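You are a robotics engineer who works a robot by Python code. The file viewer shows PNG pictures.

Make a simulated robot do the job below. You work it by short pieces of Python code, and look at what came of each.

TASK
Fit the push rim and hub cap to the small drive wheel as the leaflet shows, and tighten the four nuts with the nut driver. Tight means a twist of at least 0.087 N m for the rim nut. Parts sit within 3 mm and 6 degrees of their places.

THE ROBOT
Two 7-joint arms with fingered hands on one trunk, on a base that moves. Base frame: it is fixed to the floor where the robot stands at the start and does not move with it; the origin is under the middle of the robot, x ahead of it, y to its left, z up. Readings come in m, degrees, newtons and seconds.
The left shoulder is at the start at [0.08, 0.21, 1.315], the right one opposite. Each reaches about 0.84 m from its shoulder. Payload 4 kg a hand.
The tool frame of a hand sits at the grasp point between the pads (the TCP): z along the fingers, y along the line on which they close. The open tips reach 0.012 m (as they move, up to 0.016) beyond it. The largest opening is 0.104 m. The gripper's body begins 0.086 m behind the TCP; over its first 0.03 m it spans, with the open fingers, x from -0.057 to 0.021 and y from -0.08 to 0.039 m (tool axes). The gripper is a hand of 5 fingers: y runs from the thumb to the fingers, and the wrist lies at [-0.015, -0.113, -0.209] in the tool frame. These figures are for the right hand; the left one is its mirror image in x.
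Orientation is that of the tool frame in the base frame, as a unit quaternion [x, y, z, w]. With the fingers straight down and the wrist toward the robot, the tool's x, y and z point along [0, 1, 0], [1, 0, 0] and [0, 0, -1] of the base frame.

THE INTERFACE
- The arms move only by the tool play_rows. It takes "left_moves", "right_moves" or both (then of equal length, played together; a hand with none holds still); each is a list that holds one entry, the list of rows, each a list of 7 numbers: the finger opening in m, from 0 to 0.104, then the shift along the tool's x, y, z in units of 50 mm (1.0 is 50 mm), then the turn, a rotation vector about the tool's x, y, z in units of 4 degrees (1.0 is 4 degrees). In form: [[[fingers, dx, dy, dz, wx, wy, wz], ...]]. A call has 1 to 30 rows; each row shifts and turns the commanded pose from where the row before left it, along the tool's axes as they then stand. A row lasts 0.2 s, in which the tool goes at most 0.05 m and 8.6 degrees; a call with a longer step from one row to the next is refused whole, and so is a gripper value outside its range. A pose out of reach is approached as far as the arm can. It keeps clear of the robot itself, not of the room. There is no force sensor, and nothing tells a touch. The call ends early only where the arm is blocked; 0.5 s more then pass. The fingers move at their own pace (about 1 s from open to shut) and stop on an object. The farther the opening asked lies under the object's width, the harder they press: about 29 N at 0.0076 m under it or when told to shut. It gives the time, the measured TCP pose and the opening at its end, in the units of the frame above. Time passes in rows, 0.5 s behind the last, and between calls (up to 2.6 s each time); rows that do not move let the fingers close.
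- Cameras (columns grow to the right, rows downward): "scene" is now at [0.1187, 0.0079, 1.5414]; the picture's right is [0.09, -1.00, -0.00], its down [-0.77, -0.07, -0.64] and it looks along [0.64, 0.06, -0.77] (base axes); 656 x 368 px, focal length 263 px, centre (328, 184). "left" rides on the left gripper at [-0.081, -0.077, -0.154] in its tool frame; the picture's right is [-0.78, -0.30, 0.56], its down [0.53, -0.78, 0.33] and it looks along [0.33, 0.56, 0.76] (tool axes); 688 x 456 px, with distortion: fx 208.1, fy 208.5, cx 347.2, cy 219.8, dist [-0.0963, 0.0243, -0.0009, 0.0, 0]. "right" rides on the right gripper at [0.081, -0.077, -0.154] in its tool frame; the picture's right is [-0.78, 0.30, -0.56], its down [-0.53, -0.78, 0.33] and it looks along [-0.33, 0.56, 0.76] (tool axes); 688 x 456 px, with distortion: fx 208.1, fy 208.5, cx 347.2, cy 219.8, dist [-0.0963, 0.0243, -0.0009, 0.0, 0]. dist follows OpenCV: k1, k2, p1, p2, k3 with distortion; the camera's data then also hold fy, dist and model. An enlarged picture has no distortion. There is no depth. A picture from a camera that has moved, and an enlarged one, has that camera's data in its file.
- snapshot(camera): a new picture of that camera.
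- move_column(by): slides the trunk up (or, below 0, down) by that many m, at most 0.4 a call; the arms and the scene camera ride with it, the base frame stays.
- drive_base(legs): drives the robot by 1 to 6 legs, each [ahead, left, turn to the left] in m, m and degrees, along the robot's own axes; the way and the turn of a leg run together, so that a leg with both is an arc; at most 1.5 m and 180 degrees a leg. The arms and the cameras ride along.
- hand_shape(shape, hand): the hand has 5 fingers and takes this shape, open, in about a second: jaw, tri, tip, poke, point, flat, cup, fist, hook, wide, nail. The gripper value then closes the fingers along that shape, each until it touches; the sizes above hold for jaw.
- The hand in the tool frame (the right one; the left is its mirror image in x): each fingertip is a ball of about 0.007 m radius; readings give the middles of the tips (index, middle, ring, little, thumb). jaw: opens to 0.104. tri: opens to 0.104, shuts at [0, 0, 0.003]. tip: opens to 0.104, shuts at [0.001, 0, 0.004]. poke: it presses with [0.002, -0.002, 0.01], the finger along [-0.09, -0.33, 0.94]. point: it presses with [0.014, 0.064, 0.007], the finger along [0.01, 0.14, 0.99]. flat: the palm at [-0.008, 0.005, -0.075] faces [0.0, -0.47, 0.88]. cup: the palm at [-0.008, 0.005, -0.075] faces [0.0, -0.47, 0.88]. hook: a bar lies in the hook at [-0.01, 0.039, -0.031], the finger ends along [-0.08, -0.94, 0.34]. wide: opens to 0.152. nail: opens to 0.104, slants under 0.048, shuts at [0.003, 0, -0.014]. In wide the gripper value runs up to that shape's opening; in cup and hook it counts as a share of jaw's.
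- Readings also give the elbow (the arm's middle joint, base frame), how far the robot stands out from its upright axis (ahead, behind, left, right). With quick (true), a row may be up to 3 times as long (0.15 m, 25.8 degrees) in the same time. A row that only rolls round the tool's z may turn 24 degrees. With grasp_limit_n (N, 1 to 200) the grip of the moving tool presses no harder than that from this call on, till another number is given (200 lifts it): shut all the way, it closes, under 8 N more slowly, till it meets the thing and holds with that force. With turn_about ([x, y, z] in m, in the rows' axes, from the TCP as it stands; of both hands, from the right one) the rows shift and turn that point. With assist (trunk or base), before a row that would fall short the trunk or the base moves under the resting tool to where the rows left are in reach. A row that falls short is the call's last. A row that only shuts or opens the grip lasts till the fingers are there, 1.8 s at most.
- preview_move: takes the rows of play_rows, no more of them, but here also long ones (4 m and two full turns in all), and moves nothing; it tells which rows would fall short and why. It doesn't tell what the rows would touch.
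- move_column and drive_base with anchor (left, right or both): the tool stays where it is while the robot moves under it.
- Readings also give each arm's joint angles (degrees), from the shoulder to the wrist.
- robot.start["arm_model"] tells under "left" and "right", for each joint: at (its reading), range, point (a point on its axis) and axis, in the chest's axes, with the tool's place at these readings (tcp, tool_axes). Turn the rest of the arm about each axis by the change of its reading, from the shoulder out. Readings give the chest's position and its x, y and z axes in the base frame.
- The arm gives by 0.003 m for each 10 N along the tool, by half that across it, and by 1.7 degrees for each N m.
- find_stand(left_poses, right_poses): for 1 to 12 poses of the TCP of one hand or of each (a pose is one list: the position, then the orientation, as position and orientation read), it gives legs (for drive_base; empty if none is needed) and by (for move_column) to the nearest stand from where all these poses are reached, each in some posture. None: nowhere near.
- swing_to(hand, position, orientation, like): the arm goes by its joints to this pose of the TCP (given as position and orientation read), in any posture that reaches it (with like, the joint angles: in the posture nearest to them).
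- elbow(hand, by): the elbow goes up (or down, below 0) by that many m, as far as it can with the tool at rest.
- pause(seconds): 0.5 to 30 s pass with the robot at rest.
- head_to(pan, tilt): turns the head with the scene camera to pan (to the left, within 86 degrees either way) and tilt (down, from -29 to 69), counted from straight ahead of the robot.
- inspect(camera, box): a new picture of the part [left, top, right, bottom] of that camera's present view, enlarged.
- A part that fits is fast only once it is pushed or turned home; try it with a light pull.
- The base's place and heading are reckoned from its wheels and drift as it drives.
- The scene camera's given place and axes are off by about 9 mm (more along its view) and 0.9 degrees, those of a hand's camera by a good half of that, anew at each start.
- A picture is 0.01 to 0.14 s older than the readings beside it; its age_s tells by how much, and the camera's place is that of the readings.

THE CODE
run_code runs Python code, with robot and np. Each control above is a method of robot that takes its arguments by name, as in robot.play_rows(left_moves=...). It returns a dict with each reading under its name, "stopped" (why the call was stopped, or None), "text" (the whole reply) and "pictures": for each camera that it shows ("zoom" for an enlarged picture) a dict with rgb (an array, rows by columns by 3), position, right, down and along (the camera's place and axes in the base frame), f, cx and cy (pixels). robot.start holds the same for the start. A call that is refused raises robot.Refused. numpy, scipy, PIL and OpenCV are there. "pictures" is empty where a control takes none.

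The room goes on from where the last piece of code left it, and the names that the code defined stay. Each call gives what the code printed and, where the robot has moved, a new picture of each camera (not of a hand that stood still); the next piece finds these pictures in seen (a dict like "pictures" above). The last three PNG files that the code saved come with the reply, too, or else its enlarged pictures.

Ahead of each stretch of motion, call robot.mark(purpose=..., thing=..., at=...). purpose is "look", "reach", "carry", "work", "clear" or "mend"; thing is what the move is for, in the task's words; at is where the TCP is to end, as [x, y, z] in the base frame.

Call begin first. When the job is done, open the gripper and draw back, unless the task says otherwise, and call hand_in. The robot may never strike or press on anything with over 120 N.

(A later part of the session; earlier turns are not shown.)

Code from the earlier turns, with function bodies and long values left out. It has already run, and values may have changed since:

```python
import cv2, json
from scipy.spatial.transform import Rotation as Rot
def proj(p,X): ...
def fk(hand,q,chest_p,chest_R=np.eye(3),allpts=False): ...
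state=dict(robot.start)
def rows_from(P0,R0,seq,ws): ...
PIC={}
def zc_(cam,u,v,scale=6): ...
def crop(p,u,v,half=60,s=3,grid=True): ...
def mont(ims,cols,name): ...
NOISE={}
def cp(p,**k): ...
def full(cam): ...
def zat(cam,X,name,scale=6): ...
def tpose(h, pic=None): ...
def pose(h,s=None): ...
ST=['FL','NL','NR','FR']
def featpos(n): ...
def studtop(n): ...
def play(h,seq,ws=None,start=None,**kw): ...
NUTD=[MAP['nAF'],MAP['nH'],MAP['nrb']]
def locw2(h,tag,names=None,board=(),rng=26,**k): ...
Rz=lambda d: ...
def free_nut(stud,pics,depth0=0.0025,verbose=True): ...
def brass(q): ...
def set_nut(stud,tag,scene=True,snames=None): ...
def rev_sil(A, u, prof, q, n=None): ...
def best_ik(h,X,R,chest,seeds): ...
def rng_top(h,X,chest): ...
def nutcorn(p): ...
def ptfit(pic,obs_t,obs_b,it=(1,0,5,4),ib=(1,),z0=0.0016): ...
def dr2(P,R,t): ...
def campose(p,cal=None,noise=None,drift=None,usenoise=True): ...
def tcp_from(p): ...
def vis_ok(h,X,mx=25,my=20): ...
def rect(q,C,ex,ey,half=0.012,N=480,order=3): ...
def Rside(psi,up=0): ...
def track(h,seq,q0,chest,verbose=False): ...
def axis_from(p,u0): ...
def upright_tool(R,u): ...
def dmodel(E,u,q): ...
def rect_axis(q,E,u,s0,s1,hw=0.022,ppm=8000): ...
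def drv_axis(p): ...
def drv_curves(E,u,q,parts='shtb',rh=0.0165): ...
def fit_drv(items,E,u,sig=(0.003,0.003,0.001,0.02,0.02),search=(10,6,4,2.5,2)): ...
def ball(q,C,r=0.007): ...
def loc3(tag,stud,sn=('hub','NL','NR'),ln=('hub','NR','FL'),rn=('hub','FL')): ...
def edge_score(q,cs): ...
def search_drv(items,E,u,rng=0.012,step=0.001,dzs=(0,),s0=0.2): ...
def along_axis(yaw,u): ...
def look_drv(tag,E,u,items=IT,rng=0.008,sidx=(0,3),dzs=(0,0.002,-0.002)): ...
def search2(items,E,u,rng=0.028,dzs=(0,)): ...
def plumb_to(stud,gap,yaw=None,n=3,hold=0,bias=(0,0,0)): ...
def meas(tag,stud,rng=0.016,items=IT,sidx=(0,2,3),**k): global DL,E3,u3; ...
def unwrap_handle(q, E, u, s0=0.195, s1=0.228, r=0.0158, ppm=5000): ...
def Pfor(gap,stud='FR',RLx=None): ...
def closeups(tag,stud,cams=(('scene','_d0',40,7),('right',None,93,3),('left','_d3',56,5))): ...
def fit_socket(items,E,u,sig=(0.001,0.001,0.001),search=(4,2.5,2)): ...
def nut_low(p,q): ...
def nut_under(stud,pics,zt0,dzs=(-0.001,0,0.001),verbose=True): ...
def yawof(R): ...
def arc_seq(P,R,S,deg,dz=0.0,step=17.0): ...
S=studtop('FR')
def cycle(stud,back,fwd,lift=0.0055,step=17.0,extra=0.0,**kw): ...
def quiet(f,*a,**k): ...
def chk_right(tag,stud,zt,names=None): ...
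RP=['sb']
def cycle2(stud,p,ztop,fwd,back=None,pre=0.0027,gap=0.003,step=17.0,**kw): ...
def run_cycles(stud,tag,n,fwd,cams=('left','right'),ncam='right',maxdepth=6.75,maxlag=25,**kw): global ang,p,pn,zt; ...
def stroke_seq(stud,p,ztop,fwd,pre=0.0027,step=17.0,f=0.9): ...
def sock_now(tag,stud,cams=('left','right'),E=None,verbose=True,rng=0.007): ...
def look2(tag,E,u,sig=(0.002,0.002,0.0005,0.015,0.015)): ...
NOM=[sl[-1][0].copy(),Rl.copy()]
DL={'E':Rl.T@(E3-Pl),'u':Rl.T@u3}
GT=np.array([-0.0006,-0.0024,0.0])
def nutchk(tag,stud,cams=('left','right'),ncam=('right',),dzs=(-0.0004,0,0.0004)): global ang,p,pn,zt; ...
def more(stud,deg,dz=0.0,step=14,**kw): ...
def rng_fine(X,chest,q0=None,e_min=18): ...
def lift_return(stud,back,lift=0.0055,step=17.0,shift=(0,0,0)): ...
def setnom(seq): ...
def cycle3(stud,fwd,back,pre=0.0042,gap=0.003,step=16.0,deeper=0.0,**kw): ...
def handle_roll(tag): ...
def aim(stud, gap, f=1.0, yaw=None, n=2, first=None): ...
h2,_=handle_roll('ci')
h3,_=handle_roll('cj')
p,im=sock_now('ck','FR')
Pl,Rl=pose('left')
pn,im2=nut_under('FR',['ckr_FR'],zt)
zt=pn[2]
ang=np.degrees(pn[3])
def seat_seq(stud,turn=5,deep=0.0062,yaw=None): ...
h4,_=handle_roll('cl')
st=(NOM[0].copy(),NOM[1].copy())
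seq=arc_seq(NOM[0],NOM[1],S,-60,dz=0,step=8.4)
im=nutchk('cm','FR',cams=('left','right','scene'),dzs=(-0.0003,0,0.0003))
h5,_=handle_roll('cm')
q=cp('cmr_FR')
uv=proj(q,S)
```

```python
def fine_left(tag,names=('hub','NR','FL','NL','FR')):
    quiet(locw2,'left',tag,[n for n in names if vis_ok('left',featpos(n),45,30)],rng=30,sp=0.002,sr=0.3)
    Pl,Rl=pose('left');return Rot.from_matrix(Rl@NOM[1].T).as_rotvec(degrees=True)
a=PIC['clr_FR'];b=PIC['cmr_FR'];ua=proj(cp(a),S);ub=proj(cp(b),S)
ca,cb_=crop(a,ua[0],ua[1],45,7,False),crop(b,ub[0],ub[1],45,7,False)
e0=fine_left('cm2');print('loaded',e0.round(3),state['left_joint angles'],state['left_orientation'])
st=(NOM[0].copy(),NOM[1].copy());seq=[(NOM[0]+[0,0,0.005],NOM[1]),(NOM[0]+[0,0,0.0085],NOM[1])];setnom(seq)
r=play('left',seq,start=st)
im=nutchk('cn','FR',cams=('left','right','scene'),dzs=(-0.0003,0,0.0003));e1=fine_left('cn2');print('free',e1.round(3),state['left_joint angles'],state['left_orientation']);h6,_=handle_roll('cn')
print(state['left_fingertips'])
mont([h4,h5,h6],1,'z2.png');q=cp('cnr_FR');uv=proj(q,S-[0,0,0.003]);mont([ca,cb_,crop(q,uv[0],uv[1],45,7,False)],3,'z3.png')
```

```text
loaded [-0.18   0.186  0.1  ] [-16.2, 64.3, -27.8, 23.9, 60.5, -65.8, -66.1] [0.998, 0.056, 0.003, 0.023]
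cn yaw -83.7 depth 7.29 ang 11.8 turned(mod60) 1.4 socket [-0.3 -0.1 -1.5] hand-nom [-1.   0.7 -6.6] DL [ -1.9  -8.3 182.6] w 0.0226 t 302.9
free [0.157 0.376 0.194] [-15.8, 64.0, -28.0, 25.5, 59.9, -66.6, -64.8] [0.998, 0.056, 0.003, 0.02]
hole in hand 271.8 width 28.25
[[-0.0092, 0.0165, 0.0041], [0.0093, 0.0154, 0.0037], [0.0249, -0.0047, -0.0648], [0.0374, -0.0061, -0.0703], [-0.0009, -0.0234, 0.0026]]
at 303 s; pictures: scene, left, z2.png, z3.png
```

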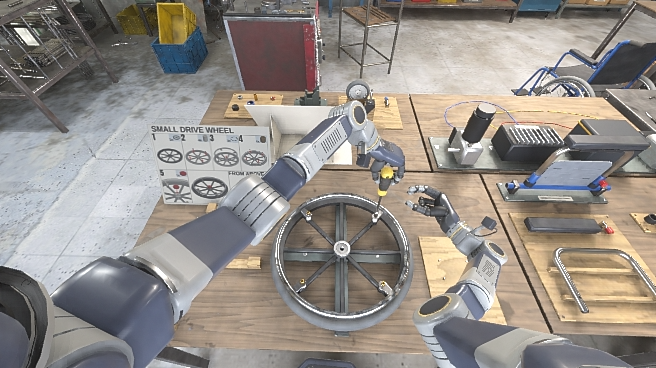

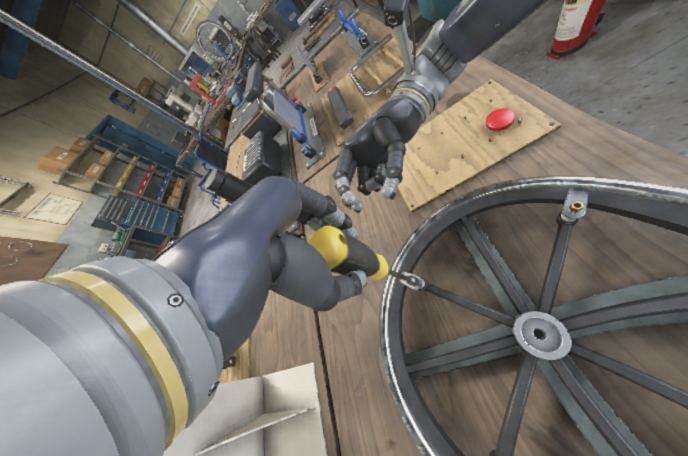

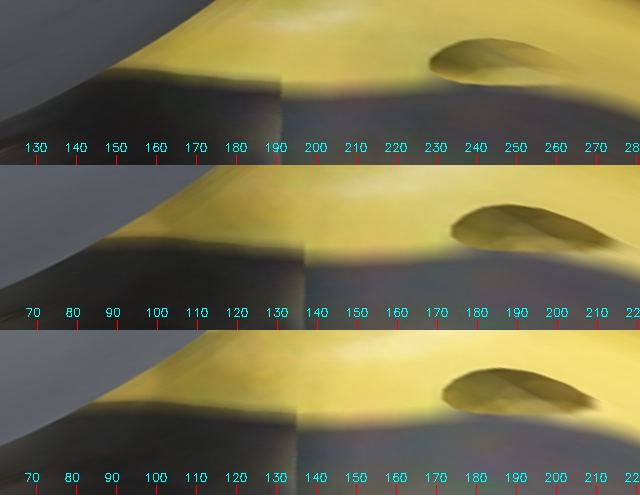

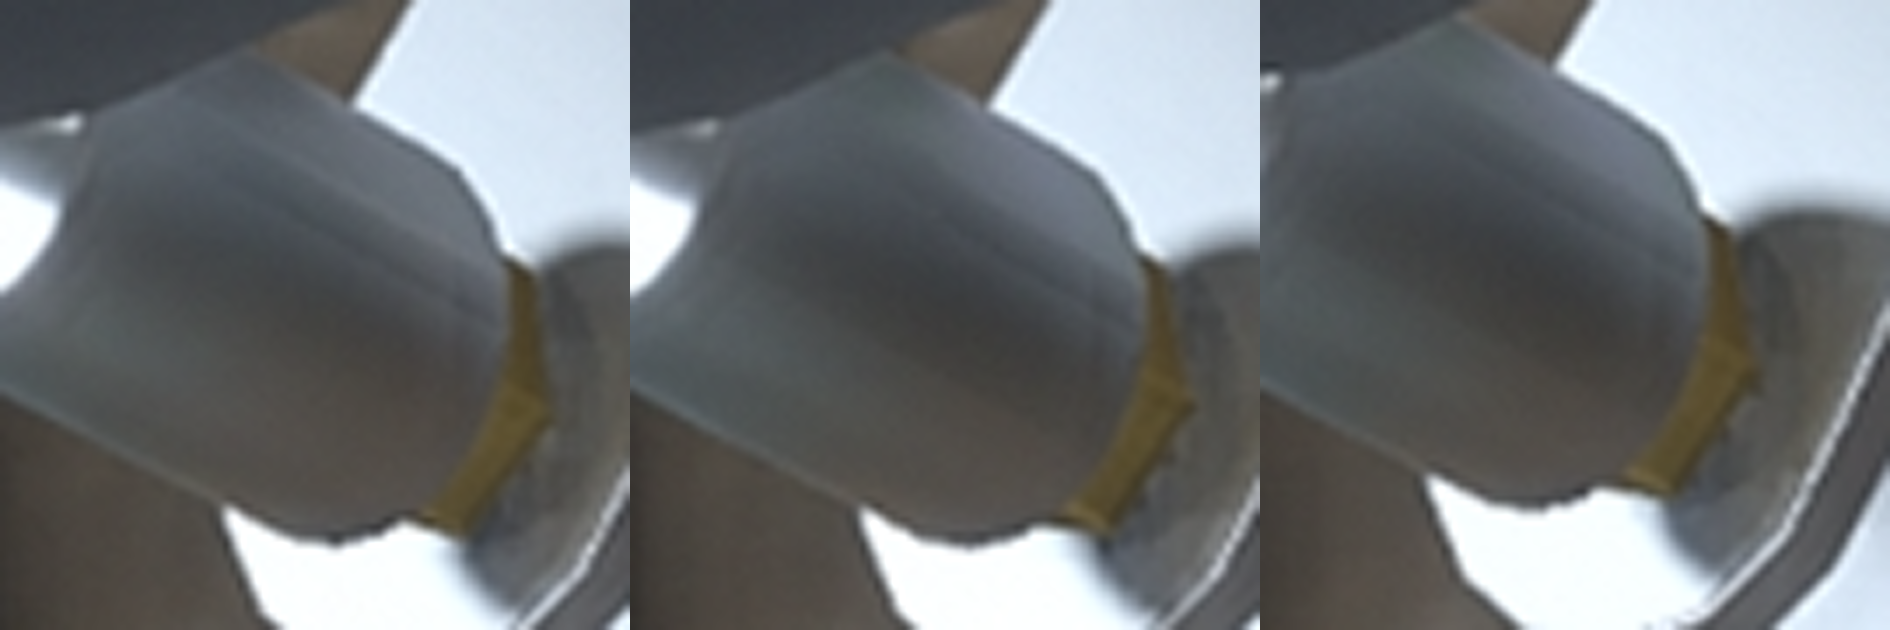

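```python
st=(NOM[0].copy(),NOM[1].copy())
seq=arc_seq(NOM[0]-[0,0,0.006],NOM[1],S,10,step=5);seq[0]=(seq[0][0],seq[0][1]);setnom(seq)
seq+=lift_return('FR',113,0.0085,16);setnom(seq)
r=play('left',seq,start=st,quick=True)
p,im=sock_now('co','FR');Pl,Rl=pose('left');DL['E']=Rl.T@(p-Pl)
pn,im2=nut_under('FR',['cor_FR'],zt);zt=pn[2];ang=np.degrees(pn[3]);print('phase',(ang-yawof(Rl))%60,DL['E']*1000,yawof(Rl),state['left_fingertips'])
h7,_=handle_roll('co');mont([h4,h5,h7],1,'z2.png')
q=cp('cor_FR');uv=proj(q,S-[0,0,0.004]);mont([crop(q,uv[0],uv[1],50,7,False)]+im,3,'z3.png')
```

```text
socket [-0.64  2.72  6.69] pred [ 1.5 -0.3  6.9] sd [0.09 0.19 0.29] hand-nom [ 0.9 -1.8 -0.8]
FR depth mm 7.47 ang 10.4 score 9.6
phase 31.261636365645153 [  1.8107  -8.0614 182.7825] 39.18163624512754 [[-0.0067, 0.0163, 0.0049], [0.0097, 0.015, 0.0025], [0.0249, -0.0047, -0.0648], [0.0374, -0.0061, -0.0703], [0.0009, -0.0215, 0.0015]]
hole in hand 176.8 width 65.0
at 306 s; pictures: scene, left, z2.png
```

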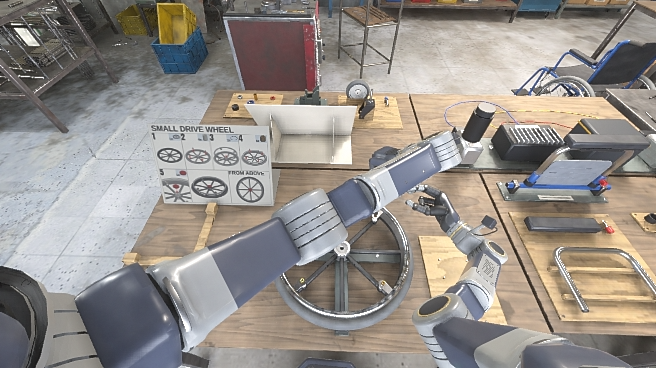

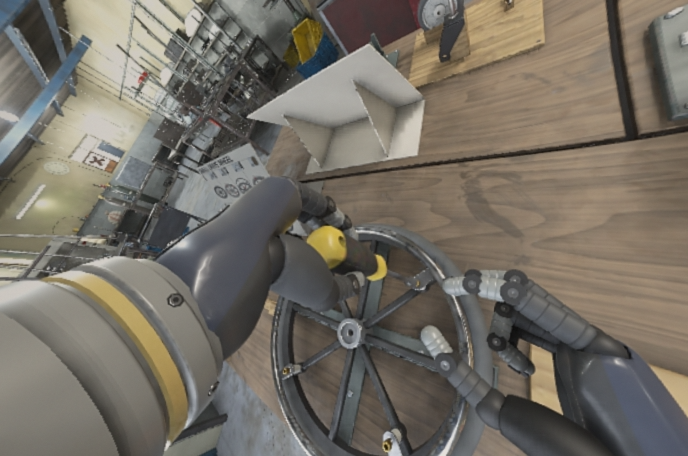

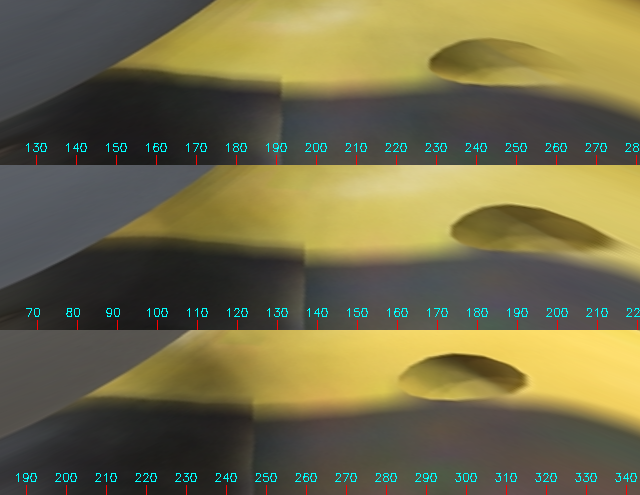

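```python
def to_yaw(stud,yaw,gap=0.002,step=16):
    st=(NOM[0].copy(),NOM[1].copy());Pl,Rl=pose('left');dy=yaw-yawof(Rl)
    Pn,R2=aim(stud,gap)
    seq=arc_seq(Pn,R2,studtop(stud),dy,step=step);setnom(seq);return play('left',seq,start=st,quick=True)
r=to_yaw('FR',10.4-24.5,gap=0.0022)
p,im=sock_now('cp','FR',cams=('left','right','scene'));Pl,Rl=pose('left');DL['E']=Rl.T@(p-Pl);print('phase',(ang-yawof(Rl))%60)
HB=(335,252,4.5)
def hpic(tag):
    PIC[tag+'_hb']=zc_('left',*HB);zat('right',p+[0,0,0.205],tag+'_hR',6);return PIC[tag+'_hb']['rgb']
hpic('cp');eF=fine_left('cp2');print(eF)
st=(NOM[0].copy(),NOM[1].copy())
seq=seat_seq('FR',3,deep=0.0056);setnom(seq);r=play('left',seq,start=st)
im=nutchk('cq','FR',cams=('left','right','scene'),dzs=(-0.0003,0,0.0003));hpic('cq');print(fine_left('cq2'))
mont([PIC[k]['rgb'] for k in('cp_hb','cq_hb','cp_hR','cq_hR')],2,'z2.png');mont([im],1,'z3.png')
```

```text
socket [ 2.05 -1.11  6.71] pred [0.8 0.1 6.7] sd [0.13 0.09 0.25] hand-nom [-1.4 -1.8  0.6]
phase 24.488640790072022
[-0.1687 -0.1671  0.1281]
cq yaw -16.9 depth 7.64 ang 14.4 turned(mod60) 56.1 socket [ 0.4 -0.1 -1.7] hand-nom [-0.4 -0.2  1.1] DL [ -1.   -6.1 182.8] w 0.0241 t 308.7
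[ 0.0249 -0.0341  0.2646]
at 309 s; pictures: scene, left, z2.png, z3.png
```

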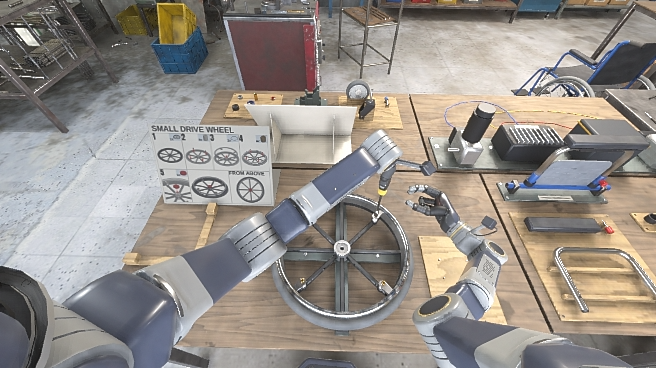

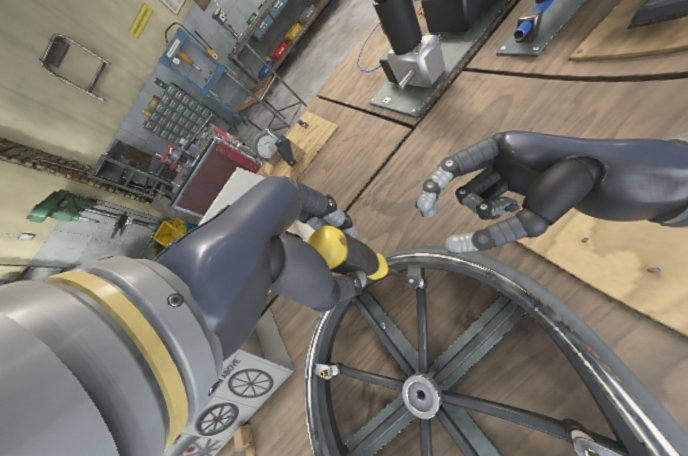

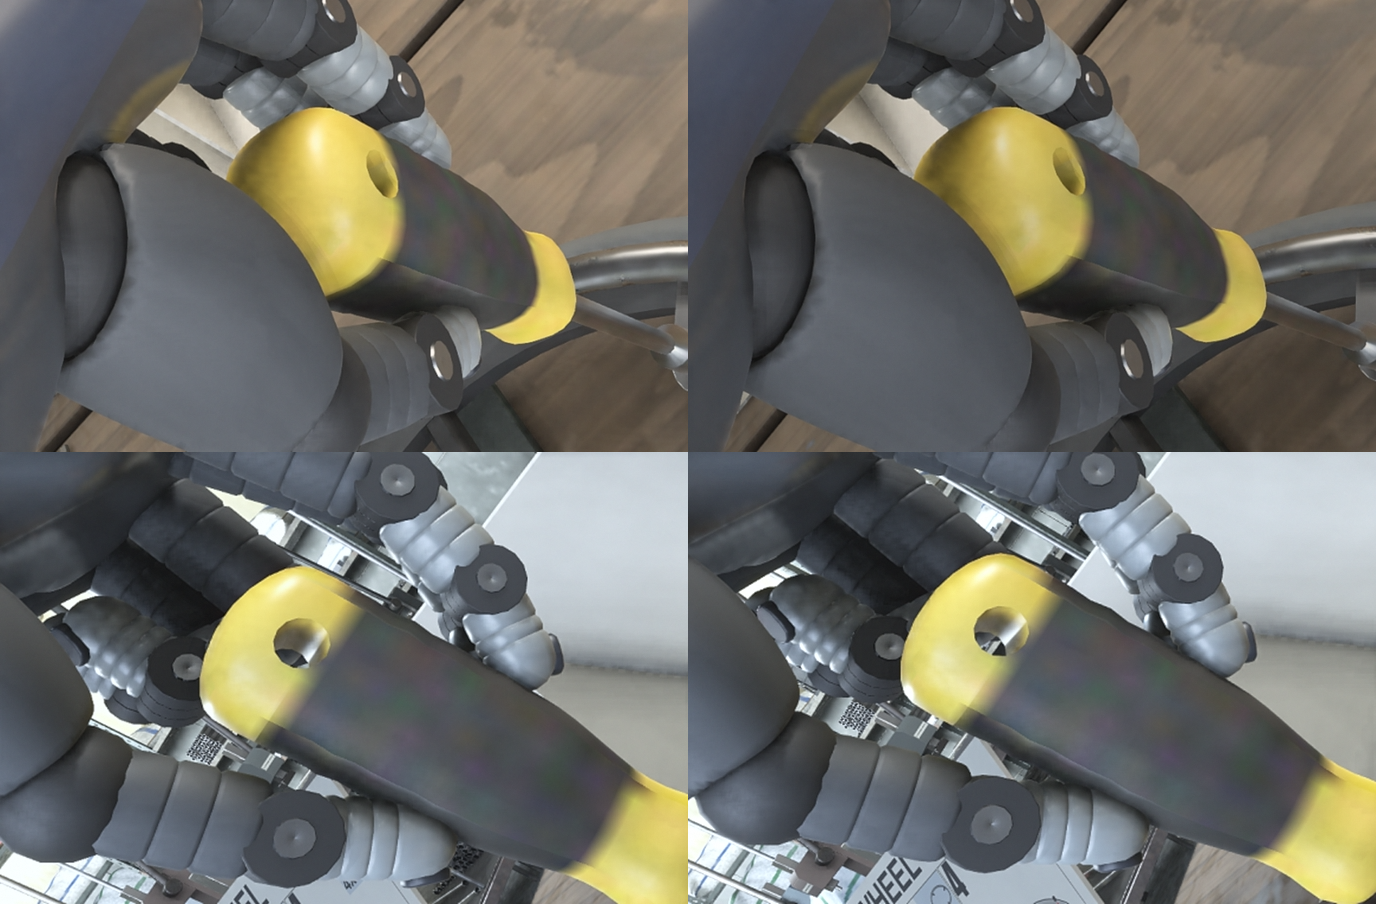

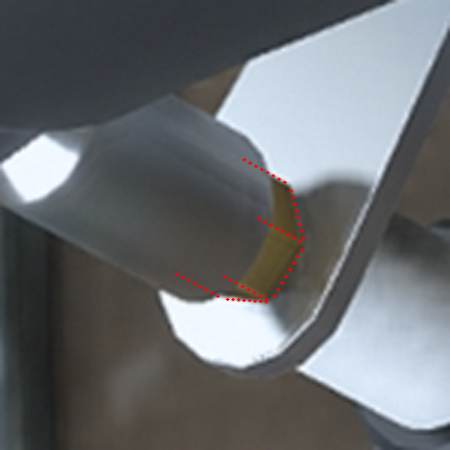

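```python
print([k for k in state.keys()])
print(state['left_joints'] if 'left_joints' in state else None)
print(pose('left'),pose('right'))
print(list(PIC.keys())[-30:])
print(NUTD, p, zt, ang)
```

```text
['stopped', 'text', 't', 'left_position', 'left_orientation', 'left_width', 'left_shape', 'left_fingertips', 'left_joint angles', 'left_elbow', 'right_position', 'right_orientation', 'right_width', 'right_shape', 'right_fingertips', 'right_joint angles', 'right_elbow', 'trunk travel left (down, up)', 'robot x, y, heading', 'stands out', 'chest position', 'chest axes', 'head pan, tilt', 'pictures', 'arm_model', "left joints allow a turn about the tool's z of", "right joints allow a turn about the tool's z of"]
None
(array([0.8773, 0.0008, 1.1113]), array([[ 0.2905,  0.9567,  0.0176],
       [ 0.9569, -0.2904, -0.0102],
       [-0.0046,  0.0198, -0.9998]])) (array([ 0.8509, -0.0791,  1.0763]), array([[ 0.0009,  0.9663,  0.2573],
       [ 0.0006, -0.2573,  0.9663],
       [ 1.    , -0.0007, -0.0008]]))
['cn2l_NR', 'cn2l_FR', 'cn_hr', 'col_FR', 'col_hub', 'cor_FR', 'cor_hub', 'co_hr', 'cpl_FR', 'cpl_hub', 'cpr_FR', 'cpr_hub', 'cps_FR', 'cps_hub', 'cp_hb', 'cp_hR', 'cp2l_hub', 'cp2l_FL', 'cp2l_FR', 'cql_FR', 'cql_hub', 'cqr_FR', 'cqr_hub', 'cqs_FR', 'cqs_hub', 'cq_hb', 'cq_hR', 'cq2l_hub', 'cq2l_FL', 'cq2l_FR']
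[0.00495296614943344, 0.01030156153389091, 0.0034382478160338045] [ 0.8745 -0.0004  0.9286] 0.9329296666399779 14.3783406160501
at 309 s; pictures: none, as the robot has not moved
```

```python
im0,h0=handle_roll('da');b0=hpic('da')
robot.mark(purpose='work',thing='rim nut (far right) with the nut driver',at=[0.877,0.0,1.11])
r=more('FR',66,step=12)
im=nutchk('db','FR',('left','right'),('right',))
im1,h1=handle_roll('db');b1=hpic('db')
mont([b0,b1,PIC['da_hR']['rgb'],PIC['db_hR']['rgb']],2,'z1.png');mont([im,im0,im1],3,'z2.png')
print(state['left_fingertips'])
```

```text
hole in hand 261.8 width 19.75
db yaw -82.5 depth 7.62 ang 24.0 turned(mod60) 50.4 socket [-0.3 -0.3 -1.4] hand-nom [-0.3  0.8  1.1] DL [ -0.8  -5.2 182.3] w 0.0243 t 310.5
hole in hand 184.6 width 79.0
[[-0.0079, 0.0177, 0.0041], [0.0095, 0.0129, 0.0027], [0.0249, -0.0047, -0.0648], [0.0374, -0.0061, -0.0703], [-0.0055, -0.0236, 0.0023]]
at 311 s; pictures: scene, left, z1.png, z2.png
```

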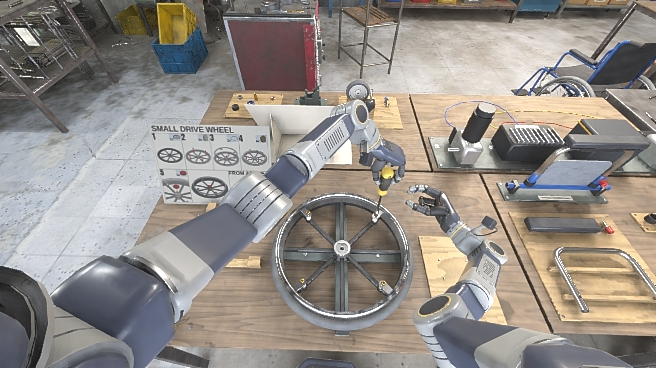

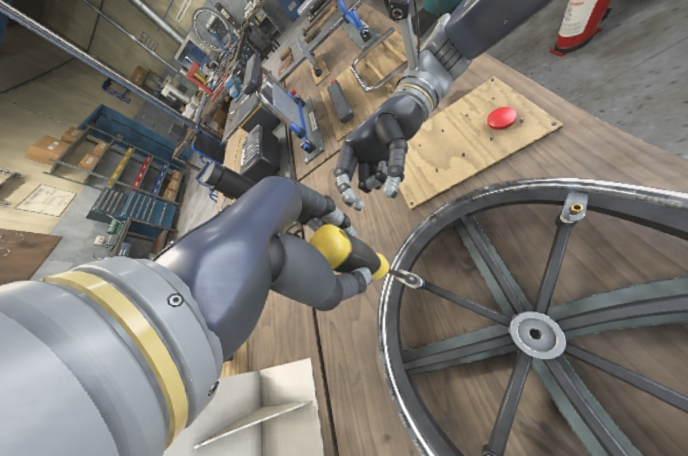

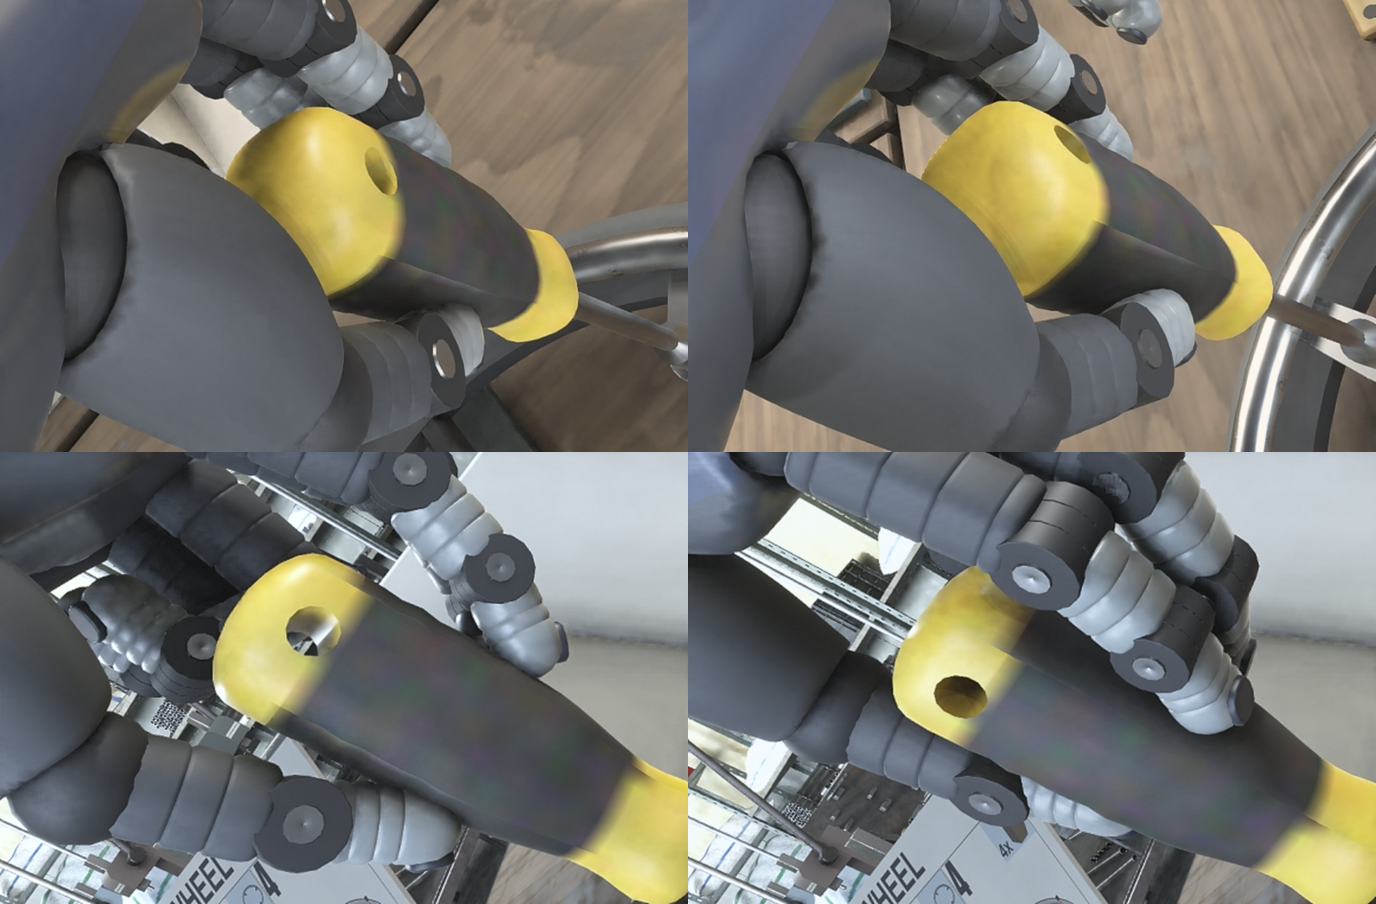

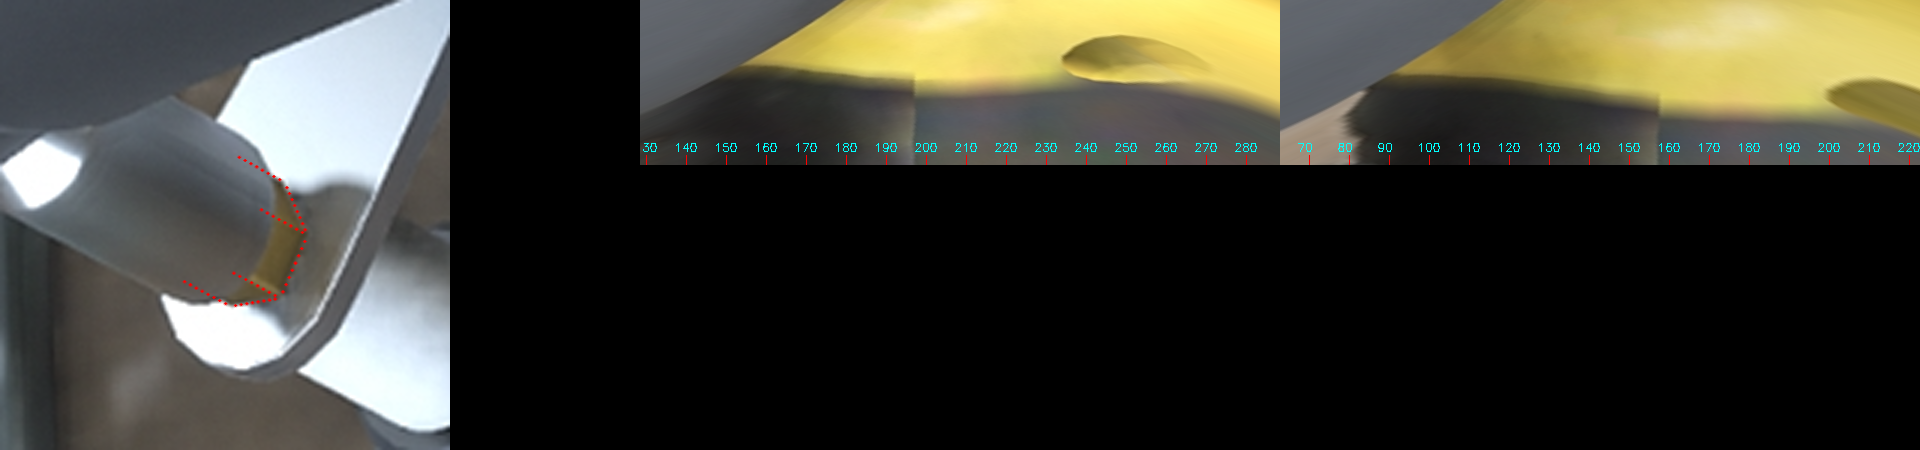

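```python
print('nom yaw',yawof(NOM[1]),'hand',yawof(pose('left')[1]), state['left_joint angles'])
robot.mark(purpose='work',thing='rim nut (far right): unload the nut driver',at=[0.875,0.003,1.11])
r=more('FR',-21,step=14)
im=nutchk('dc','FR',('left','right'),('right',))
im1,h1=handle_roll('dc');b2=hpic('dc')
mont([b1,b2,PIC['db_hR']['rgb'],PIC['dc_hR']['rgb']],2,'z1.png');mont([im,im1],3,'z2.png')
print(state['left_fingertips'])
print('nom yaw',yawof(NOM[1]),'hand',yawof(pose('left')[1]), state['left_joint angles'])
```

```text
nom yaw -83.14710778479629 hand -82.48804144400341 [-16.6, 65.3, -28.3, 23.4, 59.4, -66.2, -63.5]
dc yaw -61.7 depth 7.65 ang 24.5 turned(mod60) 59.4 socket [-0.1 -0.1 -1.6] hand-nom [-0.9  0.   1.1] DL [ -0.3  -6.3 182.5] w 0.0239 t 311.6
hole in hand 258.4 width 29.0
[[-0.0091, 0.016, 0.0044], [0.0098, 0.0164, 0.0045], [0.0249, -0.0047, -0.0648], [0.0374, -0.0061, -0.0703], [0.0031, -0.0234, 0.0015]]
nom yaw -62.14710778479628 hand -61.650755505980094 [-12.4, 56.4, -34.3, 42.4, 47.5, -59.3, -31.9]
at 312 s; pictures: scene, left, z1.png, z2.png
```

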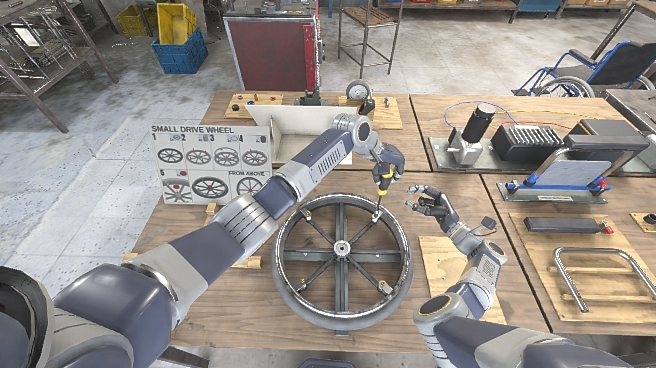

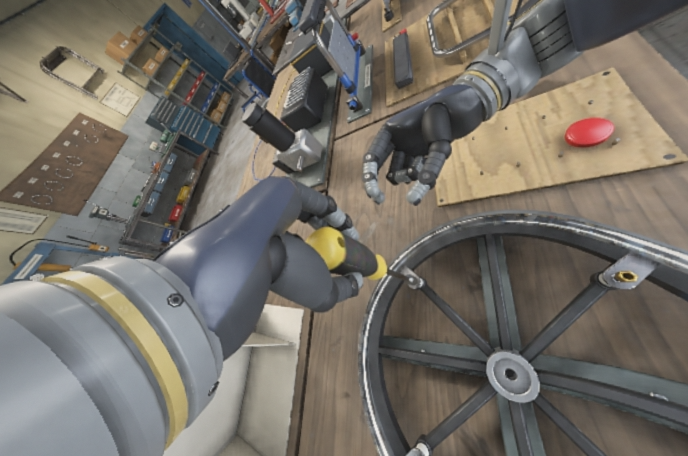

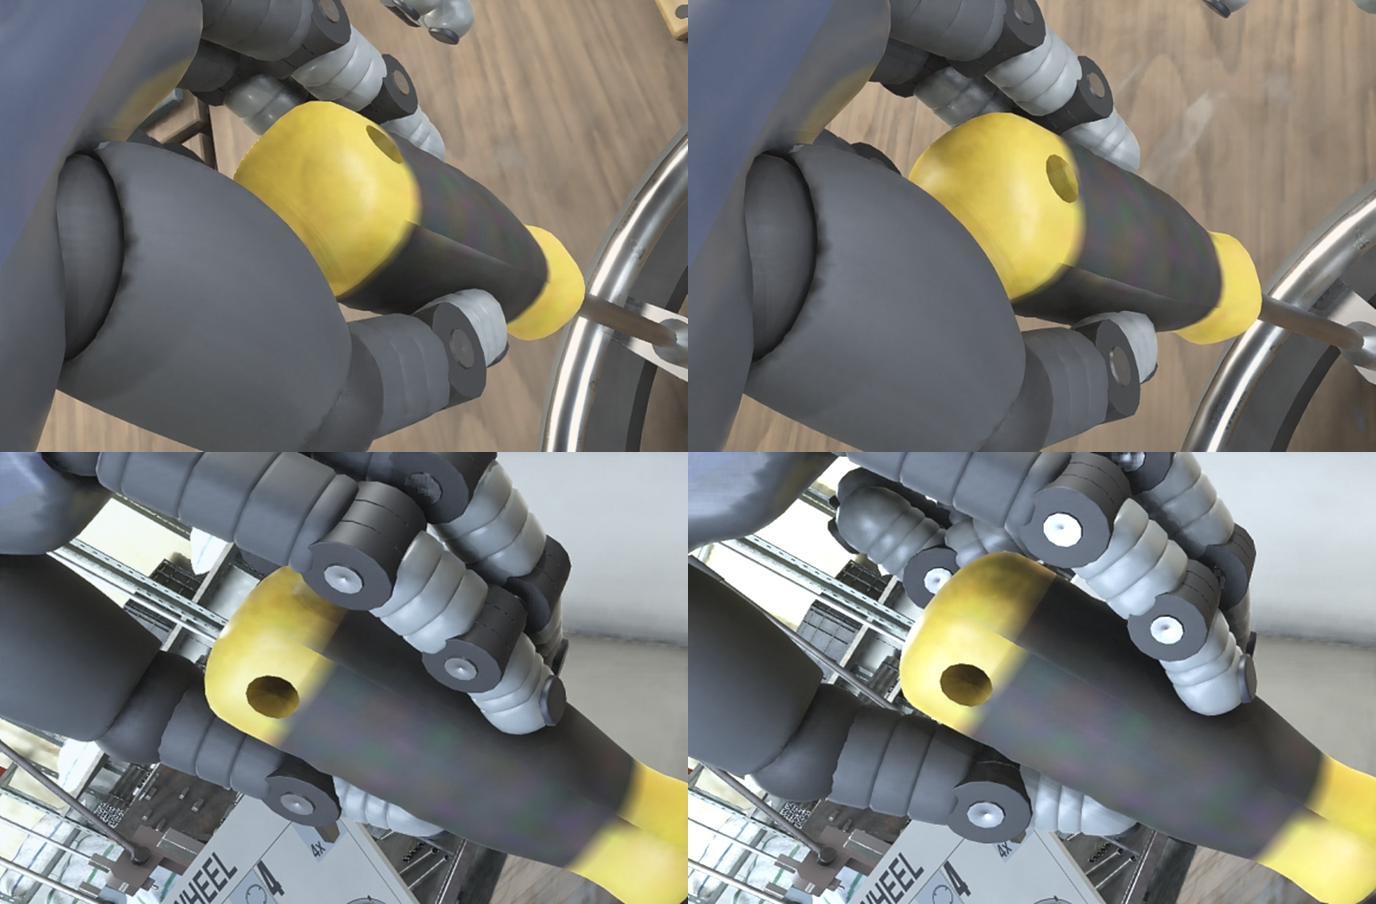

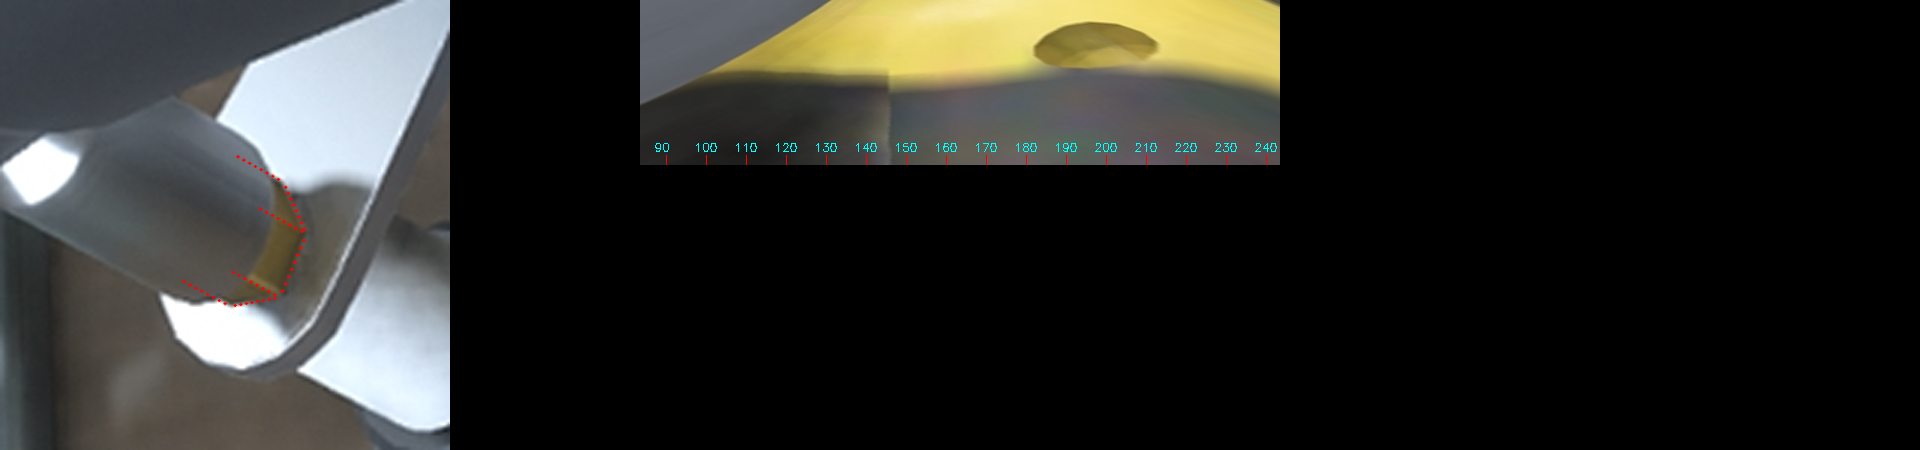

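```python
print(state['text'][:2500])
Rl_db=PIC['db_hb']['tcp'][1];Rl_dc=PIC['dc_hb']['tcp'][1];Rl_da=PIC['da_hb']['tcp'][1]
for q,Rm in (([-16.6, 65.3, -28.3, 23.4, 59.4, -66.2, -63.5],Rl_db),([-12.4, 56.4, -34.3, 42.4, 47.5, -59.3, -31.9],Rl_dc)):
    pf,rf=fk('left',np.array(q),np.array(state['chest position']),np.array(state['chest axes']).T)[:2]
    print(pf,Rot.from_matrix(Rm@rf.T).as_rotvec(degrees=True))
```

```text
t: 311.6
left_position: [0.8768, -0.0024, 1.1113]
left_orientation: [0.969, 0.245, 0.001, 0.013]
left_width: 0.0239
left_shape: tri
left_fingertips: [[-0.0091, 0.016, 0.0044], [0.0098, 0.0164, 0.0045], [0.0249, -0.0047, -0.0648], [0.0374, -0.0061, -0.0703], [0.0031, -0.0234, 0.0015]]
left_joint angles: [-12.4, 56.4, -34.3, 42.4, 47.5, -59.3, -31.9]
left_elbow: [0.5918, 0.2881, 1.2833]
right_position: [0.8511, -0.0786, 1.0759]
right_orientation: [0.56, 0.431, 0.561, -0.431]
right_width: 0.0309
right_shape: tri
right_fingertips: [[0.009, 0.0215, 0.0037], [-0.0086, 0.0219, 0.003], [-0.0251, -0.0069, -0.0559], [-0.0358, -0.0072, -0.0621], [0.0003, -0.0231, 0.0038]]
right_joint angles: [-1.0, 27.1, 57.5, 42.7, 69.9, -79.5, -29.9]
right_elbow: [0.484, -0.0713, 1.1944]
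left joints allow a turn about the tool's z of: [30.0, -100.0]
trunk travel left (down, up): [-0.839, 0.001]
robot x, y, heading: [0.2776, 0.1164, 0.3]
stands out: [0.668, 0.27, 0.286, 0.432]
chest position: [0.2784, 0.1169, 1.4643]
chest axes: [[1.0, 0.0043, -0.0028], [-0.0043, 1.0, 0.001], [0.0028, -0.001, 1.0]]
head pan, tilt: [5.4, 50.2]
[ 0.8747 -0.0024  1.1146] [ 0.1631  0.3923 -0.1328]
[ 0.8753 -0.0015  1.1129] [ 0.2395  0.3966 -0.0521]
at 312 s; pictures: none, as the robot has not moved
```

```python
for k,ny in (('da_hb',-17.147),('db_hb',-83.147),('dc_hb',-62.147)):
    P_,R_=tcp_from(PIC[k]);print(k,P_.round(4),round(yawof(R_)-ny,3),round(yawof(PIC[k]['tcp'][1])-ny,3),NOISE.get(('left',PIC[k]['t'])))
ks=[k for k in PIC if k.endswith('_hb')];print(ks)
for k in ks:
    P_,R_=tcp_from(PIC[k]);print(k,PIC[k]['t'],round(yawof(R_),3),round(yawof(tpose('left',k)[1]),3))
```

```text
da_hb [0.8786 0.0016 1.1135] 0.148 0.264 [-0.0008 -0.001  -0.002  -0.0003  0.0023  0.002 ]
db_hb [ 0.8791 -0.0038  1.1124] 0.743 0.659 [-0.002   0.0011 -0.0006  0.0042  0.0037 -0.0015]
dc_hb [ 0.8787 -0.0014  1.1142] 0.496 0.496 [-0.0015 -0.0008 -0.0025  0.0023  0.0035 -0.    ]
['cp_hb', 'cq_hb', 'da_hb', 'db_hb', 'dc_hb']
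cp_hb 307.5 -14.194 -14.008
cq_hb 308.7 -16.999 -16.883
da_hb 308.7 -16.999 -16.883
db_hb 310.5 -82.404 -82.488
dc_hb 311.6 -61.651 -61.651
at 312 s; pictures: none, as the robot has not moved
```

```python
print(RP)
for c in ('right','left','scene'):
    print(c,[ (n,vis_ok(c,featpos(n),30,12),proj(cp(full(c)),featpos(n)).round(0), round(float(np.linalg.norm(cp(full(c))['position']-featpos(n))),3)) for n in ST+['hub']])
ims=quiet(locw2,'right','dd',['FL','hub'],rng=14,sp=0.0012,sr=0.1)
ims2=quiet(locw2,'scene','dd',['FL','hub','NL','NR'])
mont([PIC['ddr_FL']['rgb'],full('right')['rgb']],2,'z1.png');mont(ims+ims2,6,'z2.png')
```

```text
['sb']
right [('FL', True, array([322., 349.]), 0.512), ('NL', np.False_, array([287., 540.]), 0.497), ('NR', np.False_, array([473., 812.]), 0.324), ('FR', True, array([406., 318.]), 0.346), ('hub', True, array([345., 416.]), 0.391)]
left [('FL', np.False_, array([422., 452.]), 0.421), ('NL', np.False_, array([1332., 1172.]), 0.428), ('NR', True, array([612., 280.]), 0.385), ('FR', True, array([418., 283.]), 0.378), ('hub', True, array([511., 376.]), 0.361)]
scene [('FL', True, array([309., 218.]), 0.924), ('NL', True, array([303., 285.]), 0.825), ('NR', True, array([382., 287.]), 0.837), ('FR', True, array([375., 219.]), 0.934), ('hub', True, array([342., 248.]), 0.858)]
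at 312 s; pictures: z1.png, z2.png
```

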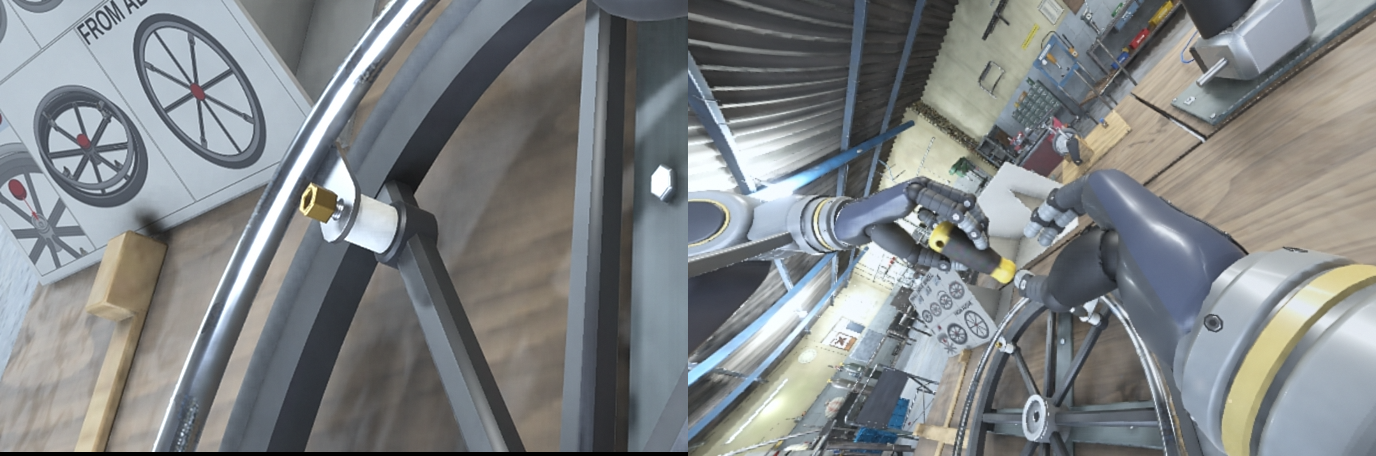

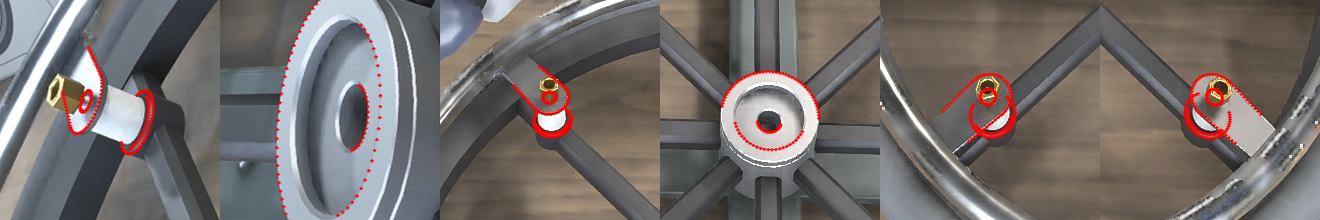

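```python
pFL,ims=free_nut('FL',['ddr_FL','dds_FL']);pFL2,ims2=free_nut('FL',['ddr_FL'])
mont([cv2.resize(i,None,fx=1.3,fy=1.3) for i in ims+ims2],3,'z1.png')
SF=studtop('FL');print(SF,pFL)
def travel_seq(stud,yaw,ztop,gap=0.005,lift=0.024,step=13.0):
    # off this nut, over to the next one, turning on the way
    P,R=NOM;Pl,Rl=pose('left');Gp=Pl+Rl@GT;u=Gp-p;u/=np.linalg.norm(u)
    dR=Rot.from_rotvec(np.cross(u,[0,0,1.])).as_matrix();dy=yaw-yawof(Rl)
    e=Rl.T@(p-Pl);S=studtop(stud);R0=dR@R;Rl0=dR@Rl
    A=p+[0,0,lift];B=np.r_[S[:2],ztop+0.0004+gap+0.014];n=max(int(np.ceil(abs(dy)/step)),int(np.ceil(np.linalg.norm(B-A)/0.035)))+1
    w=np.ones(n);w[0]=w[-1]=0.5;f=np.cumsum(w)/w.sum();off=P-Pl
    seq=[(P+[0,0,0.005],R),(P+[0,0,0.014],R)]
    for s in f:
        X=A+s*(B-A)+[0,0,0.008*np.sin(np.pi*s)];seq.append((X-Rz(dy*s)@Rl0@e+off,Rz(dy*s)@R0))
    seq+=[(seq[-1][0]-[0,0,0.009],seq[-1][1]),(seq[-1][0]-[0,0,0.014],seq[-1][1])]
    return seq
for yw in (102.5,42.5):
    seq=travel_seq('FL',yw,pFL[2])
    Q,bad,dq,mar=track('left',seq,state['left_joint angles'],np.array(state['chest position']));print(yw,len(seq),bad,dq.round(0),mar.round(0),Q[-1].round(0))
    r=robot.preview_move(left_moves=[rows_from(NOM[0],NOM[1],seq,[0]*len(seq))]);print(r['text'][:500])
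```

```text
FL depth mm 2.73 ang 9.3 off [-0.03  0.03] tilt [-0. -0.] score 25.0
FL depth mm 2.7 ang 9.7 off [-0.03  0.  ] tilt [ 0. -0.] score 13.5
[0.8605 0.2286 0.9303] [ 0.8605  0.2286  0.9378  0.1621 -0.0001 -0.0005]
102.5 18 0 [ 2.  4.  4.  8. 11.  6. 17.] [ 88.  60. 109.  25. 116.   1.  51.] [ -19.   63.  -14.   27.  -20. -112.  121.]
every row is in reach
left fingertips at the last pose, as now bent (base frame): [[0.865, 0.249, 1.121], [0.847, 0.245, 1.121], [0.836, 0.221, 1.19], [0.824, 0.216, 1.195], [0.861, 0.208, 1.123]]
42.5 14 0 [ 4.  4.  2.  9.  9.  5. 15.] [ 95.  66. 110.  39. 116.  18. 103.] [ -3.  40. -32.  72. -16. -95.  69.]
every row is in reach
left fingertips at the last pose, as now bent (base frame): [[0.88, 0.235, 1.122], [0.868, 0.249, 1.122], [0.841, 0.246, 1.19], [0.831, 0.254, 1.195], [0.843, 0.218, 1.123]]
at 312 s; pictures: scene, z1.png
```

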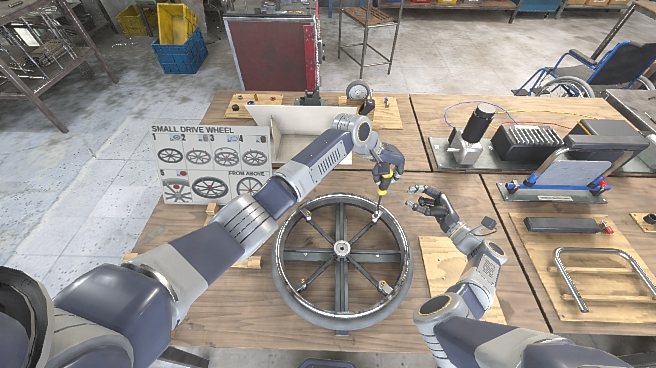

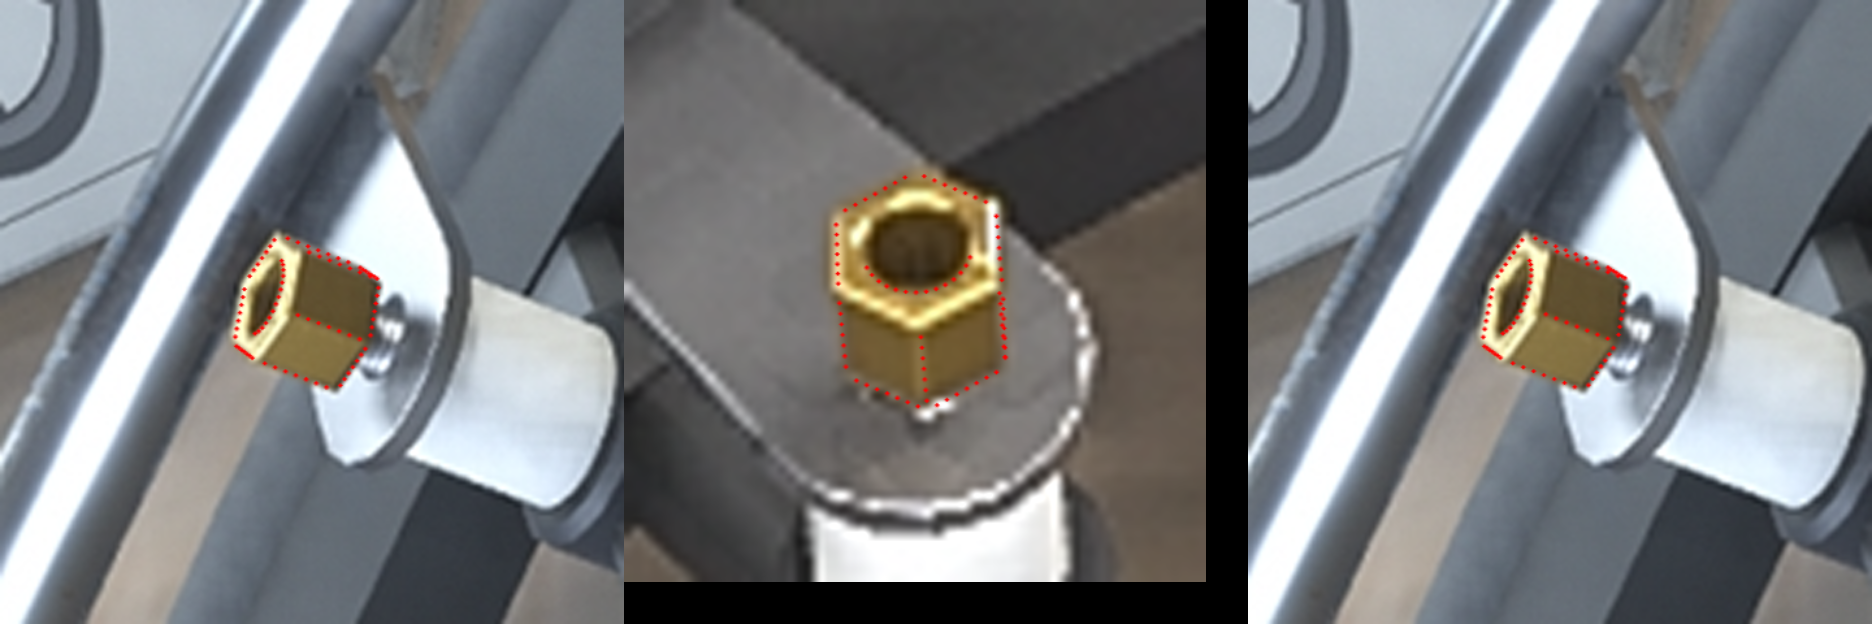

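```python
seq=travel_seq('FL',45.0,pFL[2]);st=(NOM[0].copy(),NOM[1].copy());setnom(seq)
robot.mark(purpose='carry',thing='nut driver to the far left rim nut',at=[float(x) for x in seq[-1][0]])
r=play('left',seq,start=st,quick=True)
zt=pFL[2];ang=np.degrees(pFL[3]);S=studtop('FL');RP[0]='sbch'
p,ims=sock_now('de','FL',('left','right','scene'));mont(ims,3,'z1.png');print(yawof(pose('left')[1]),state['left_joint angles'],state['left_fingertips'])
```

```text
socket [ 6.32  0.63 11.42] pred [ 0.9 -0.4 12.3] sd [0.07 0.12 0.2 ] hand-nom [1.1 0.2 0.4]
44.652077440373475 [-5.0, 40.7, -29.6, 71.7, -17.9, -96.9, 70.5] [[-0.0088, 0.017, 0.0044], [0.0085, 0.0144, 0.0038], [0.0249, -0.0047, -0.0648], [0.0374, -0.0061, -0.0703], [0.0002, -0.0229, 0.0024]]
at 315 s; pictures: scene, left, z1.png
```

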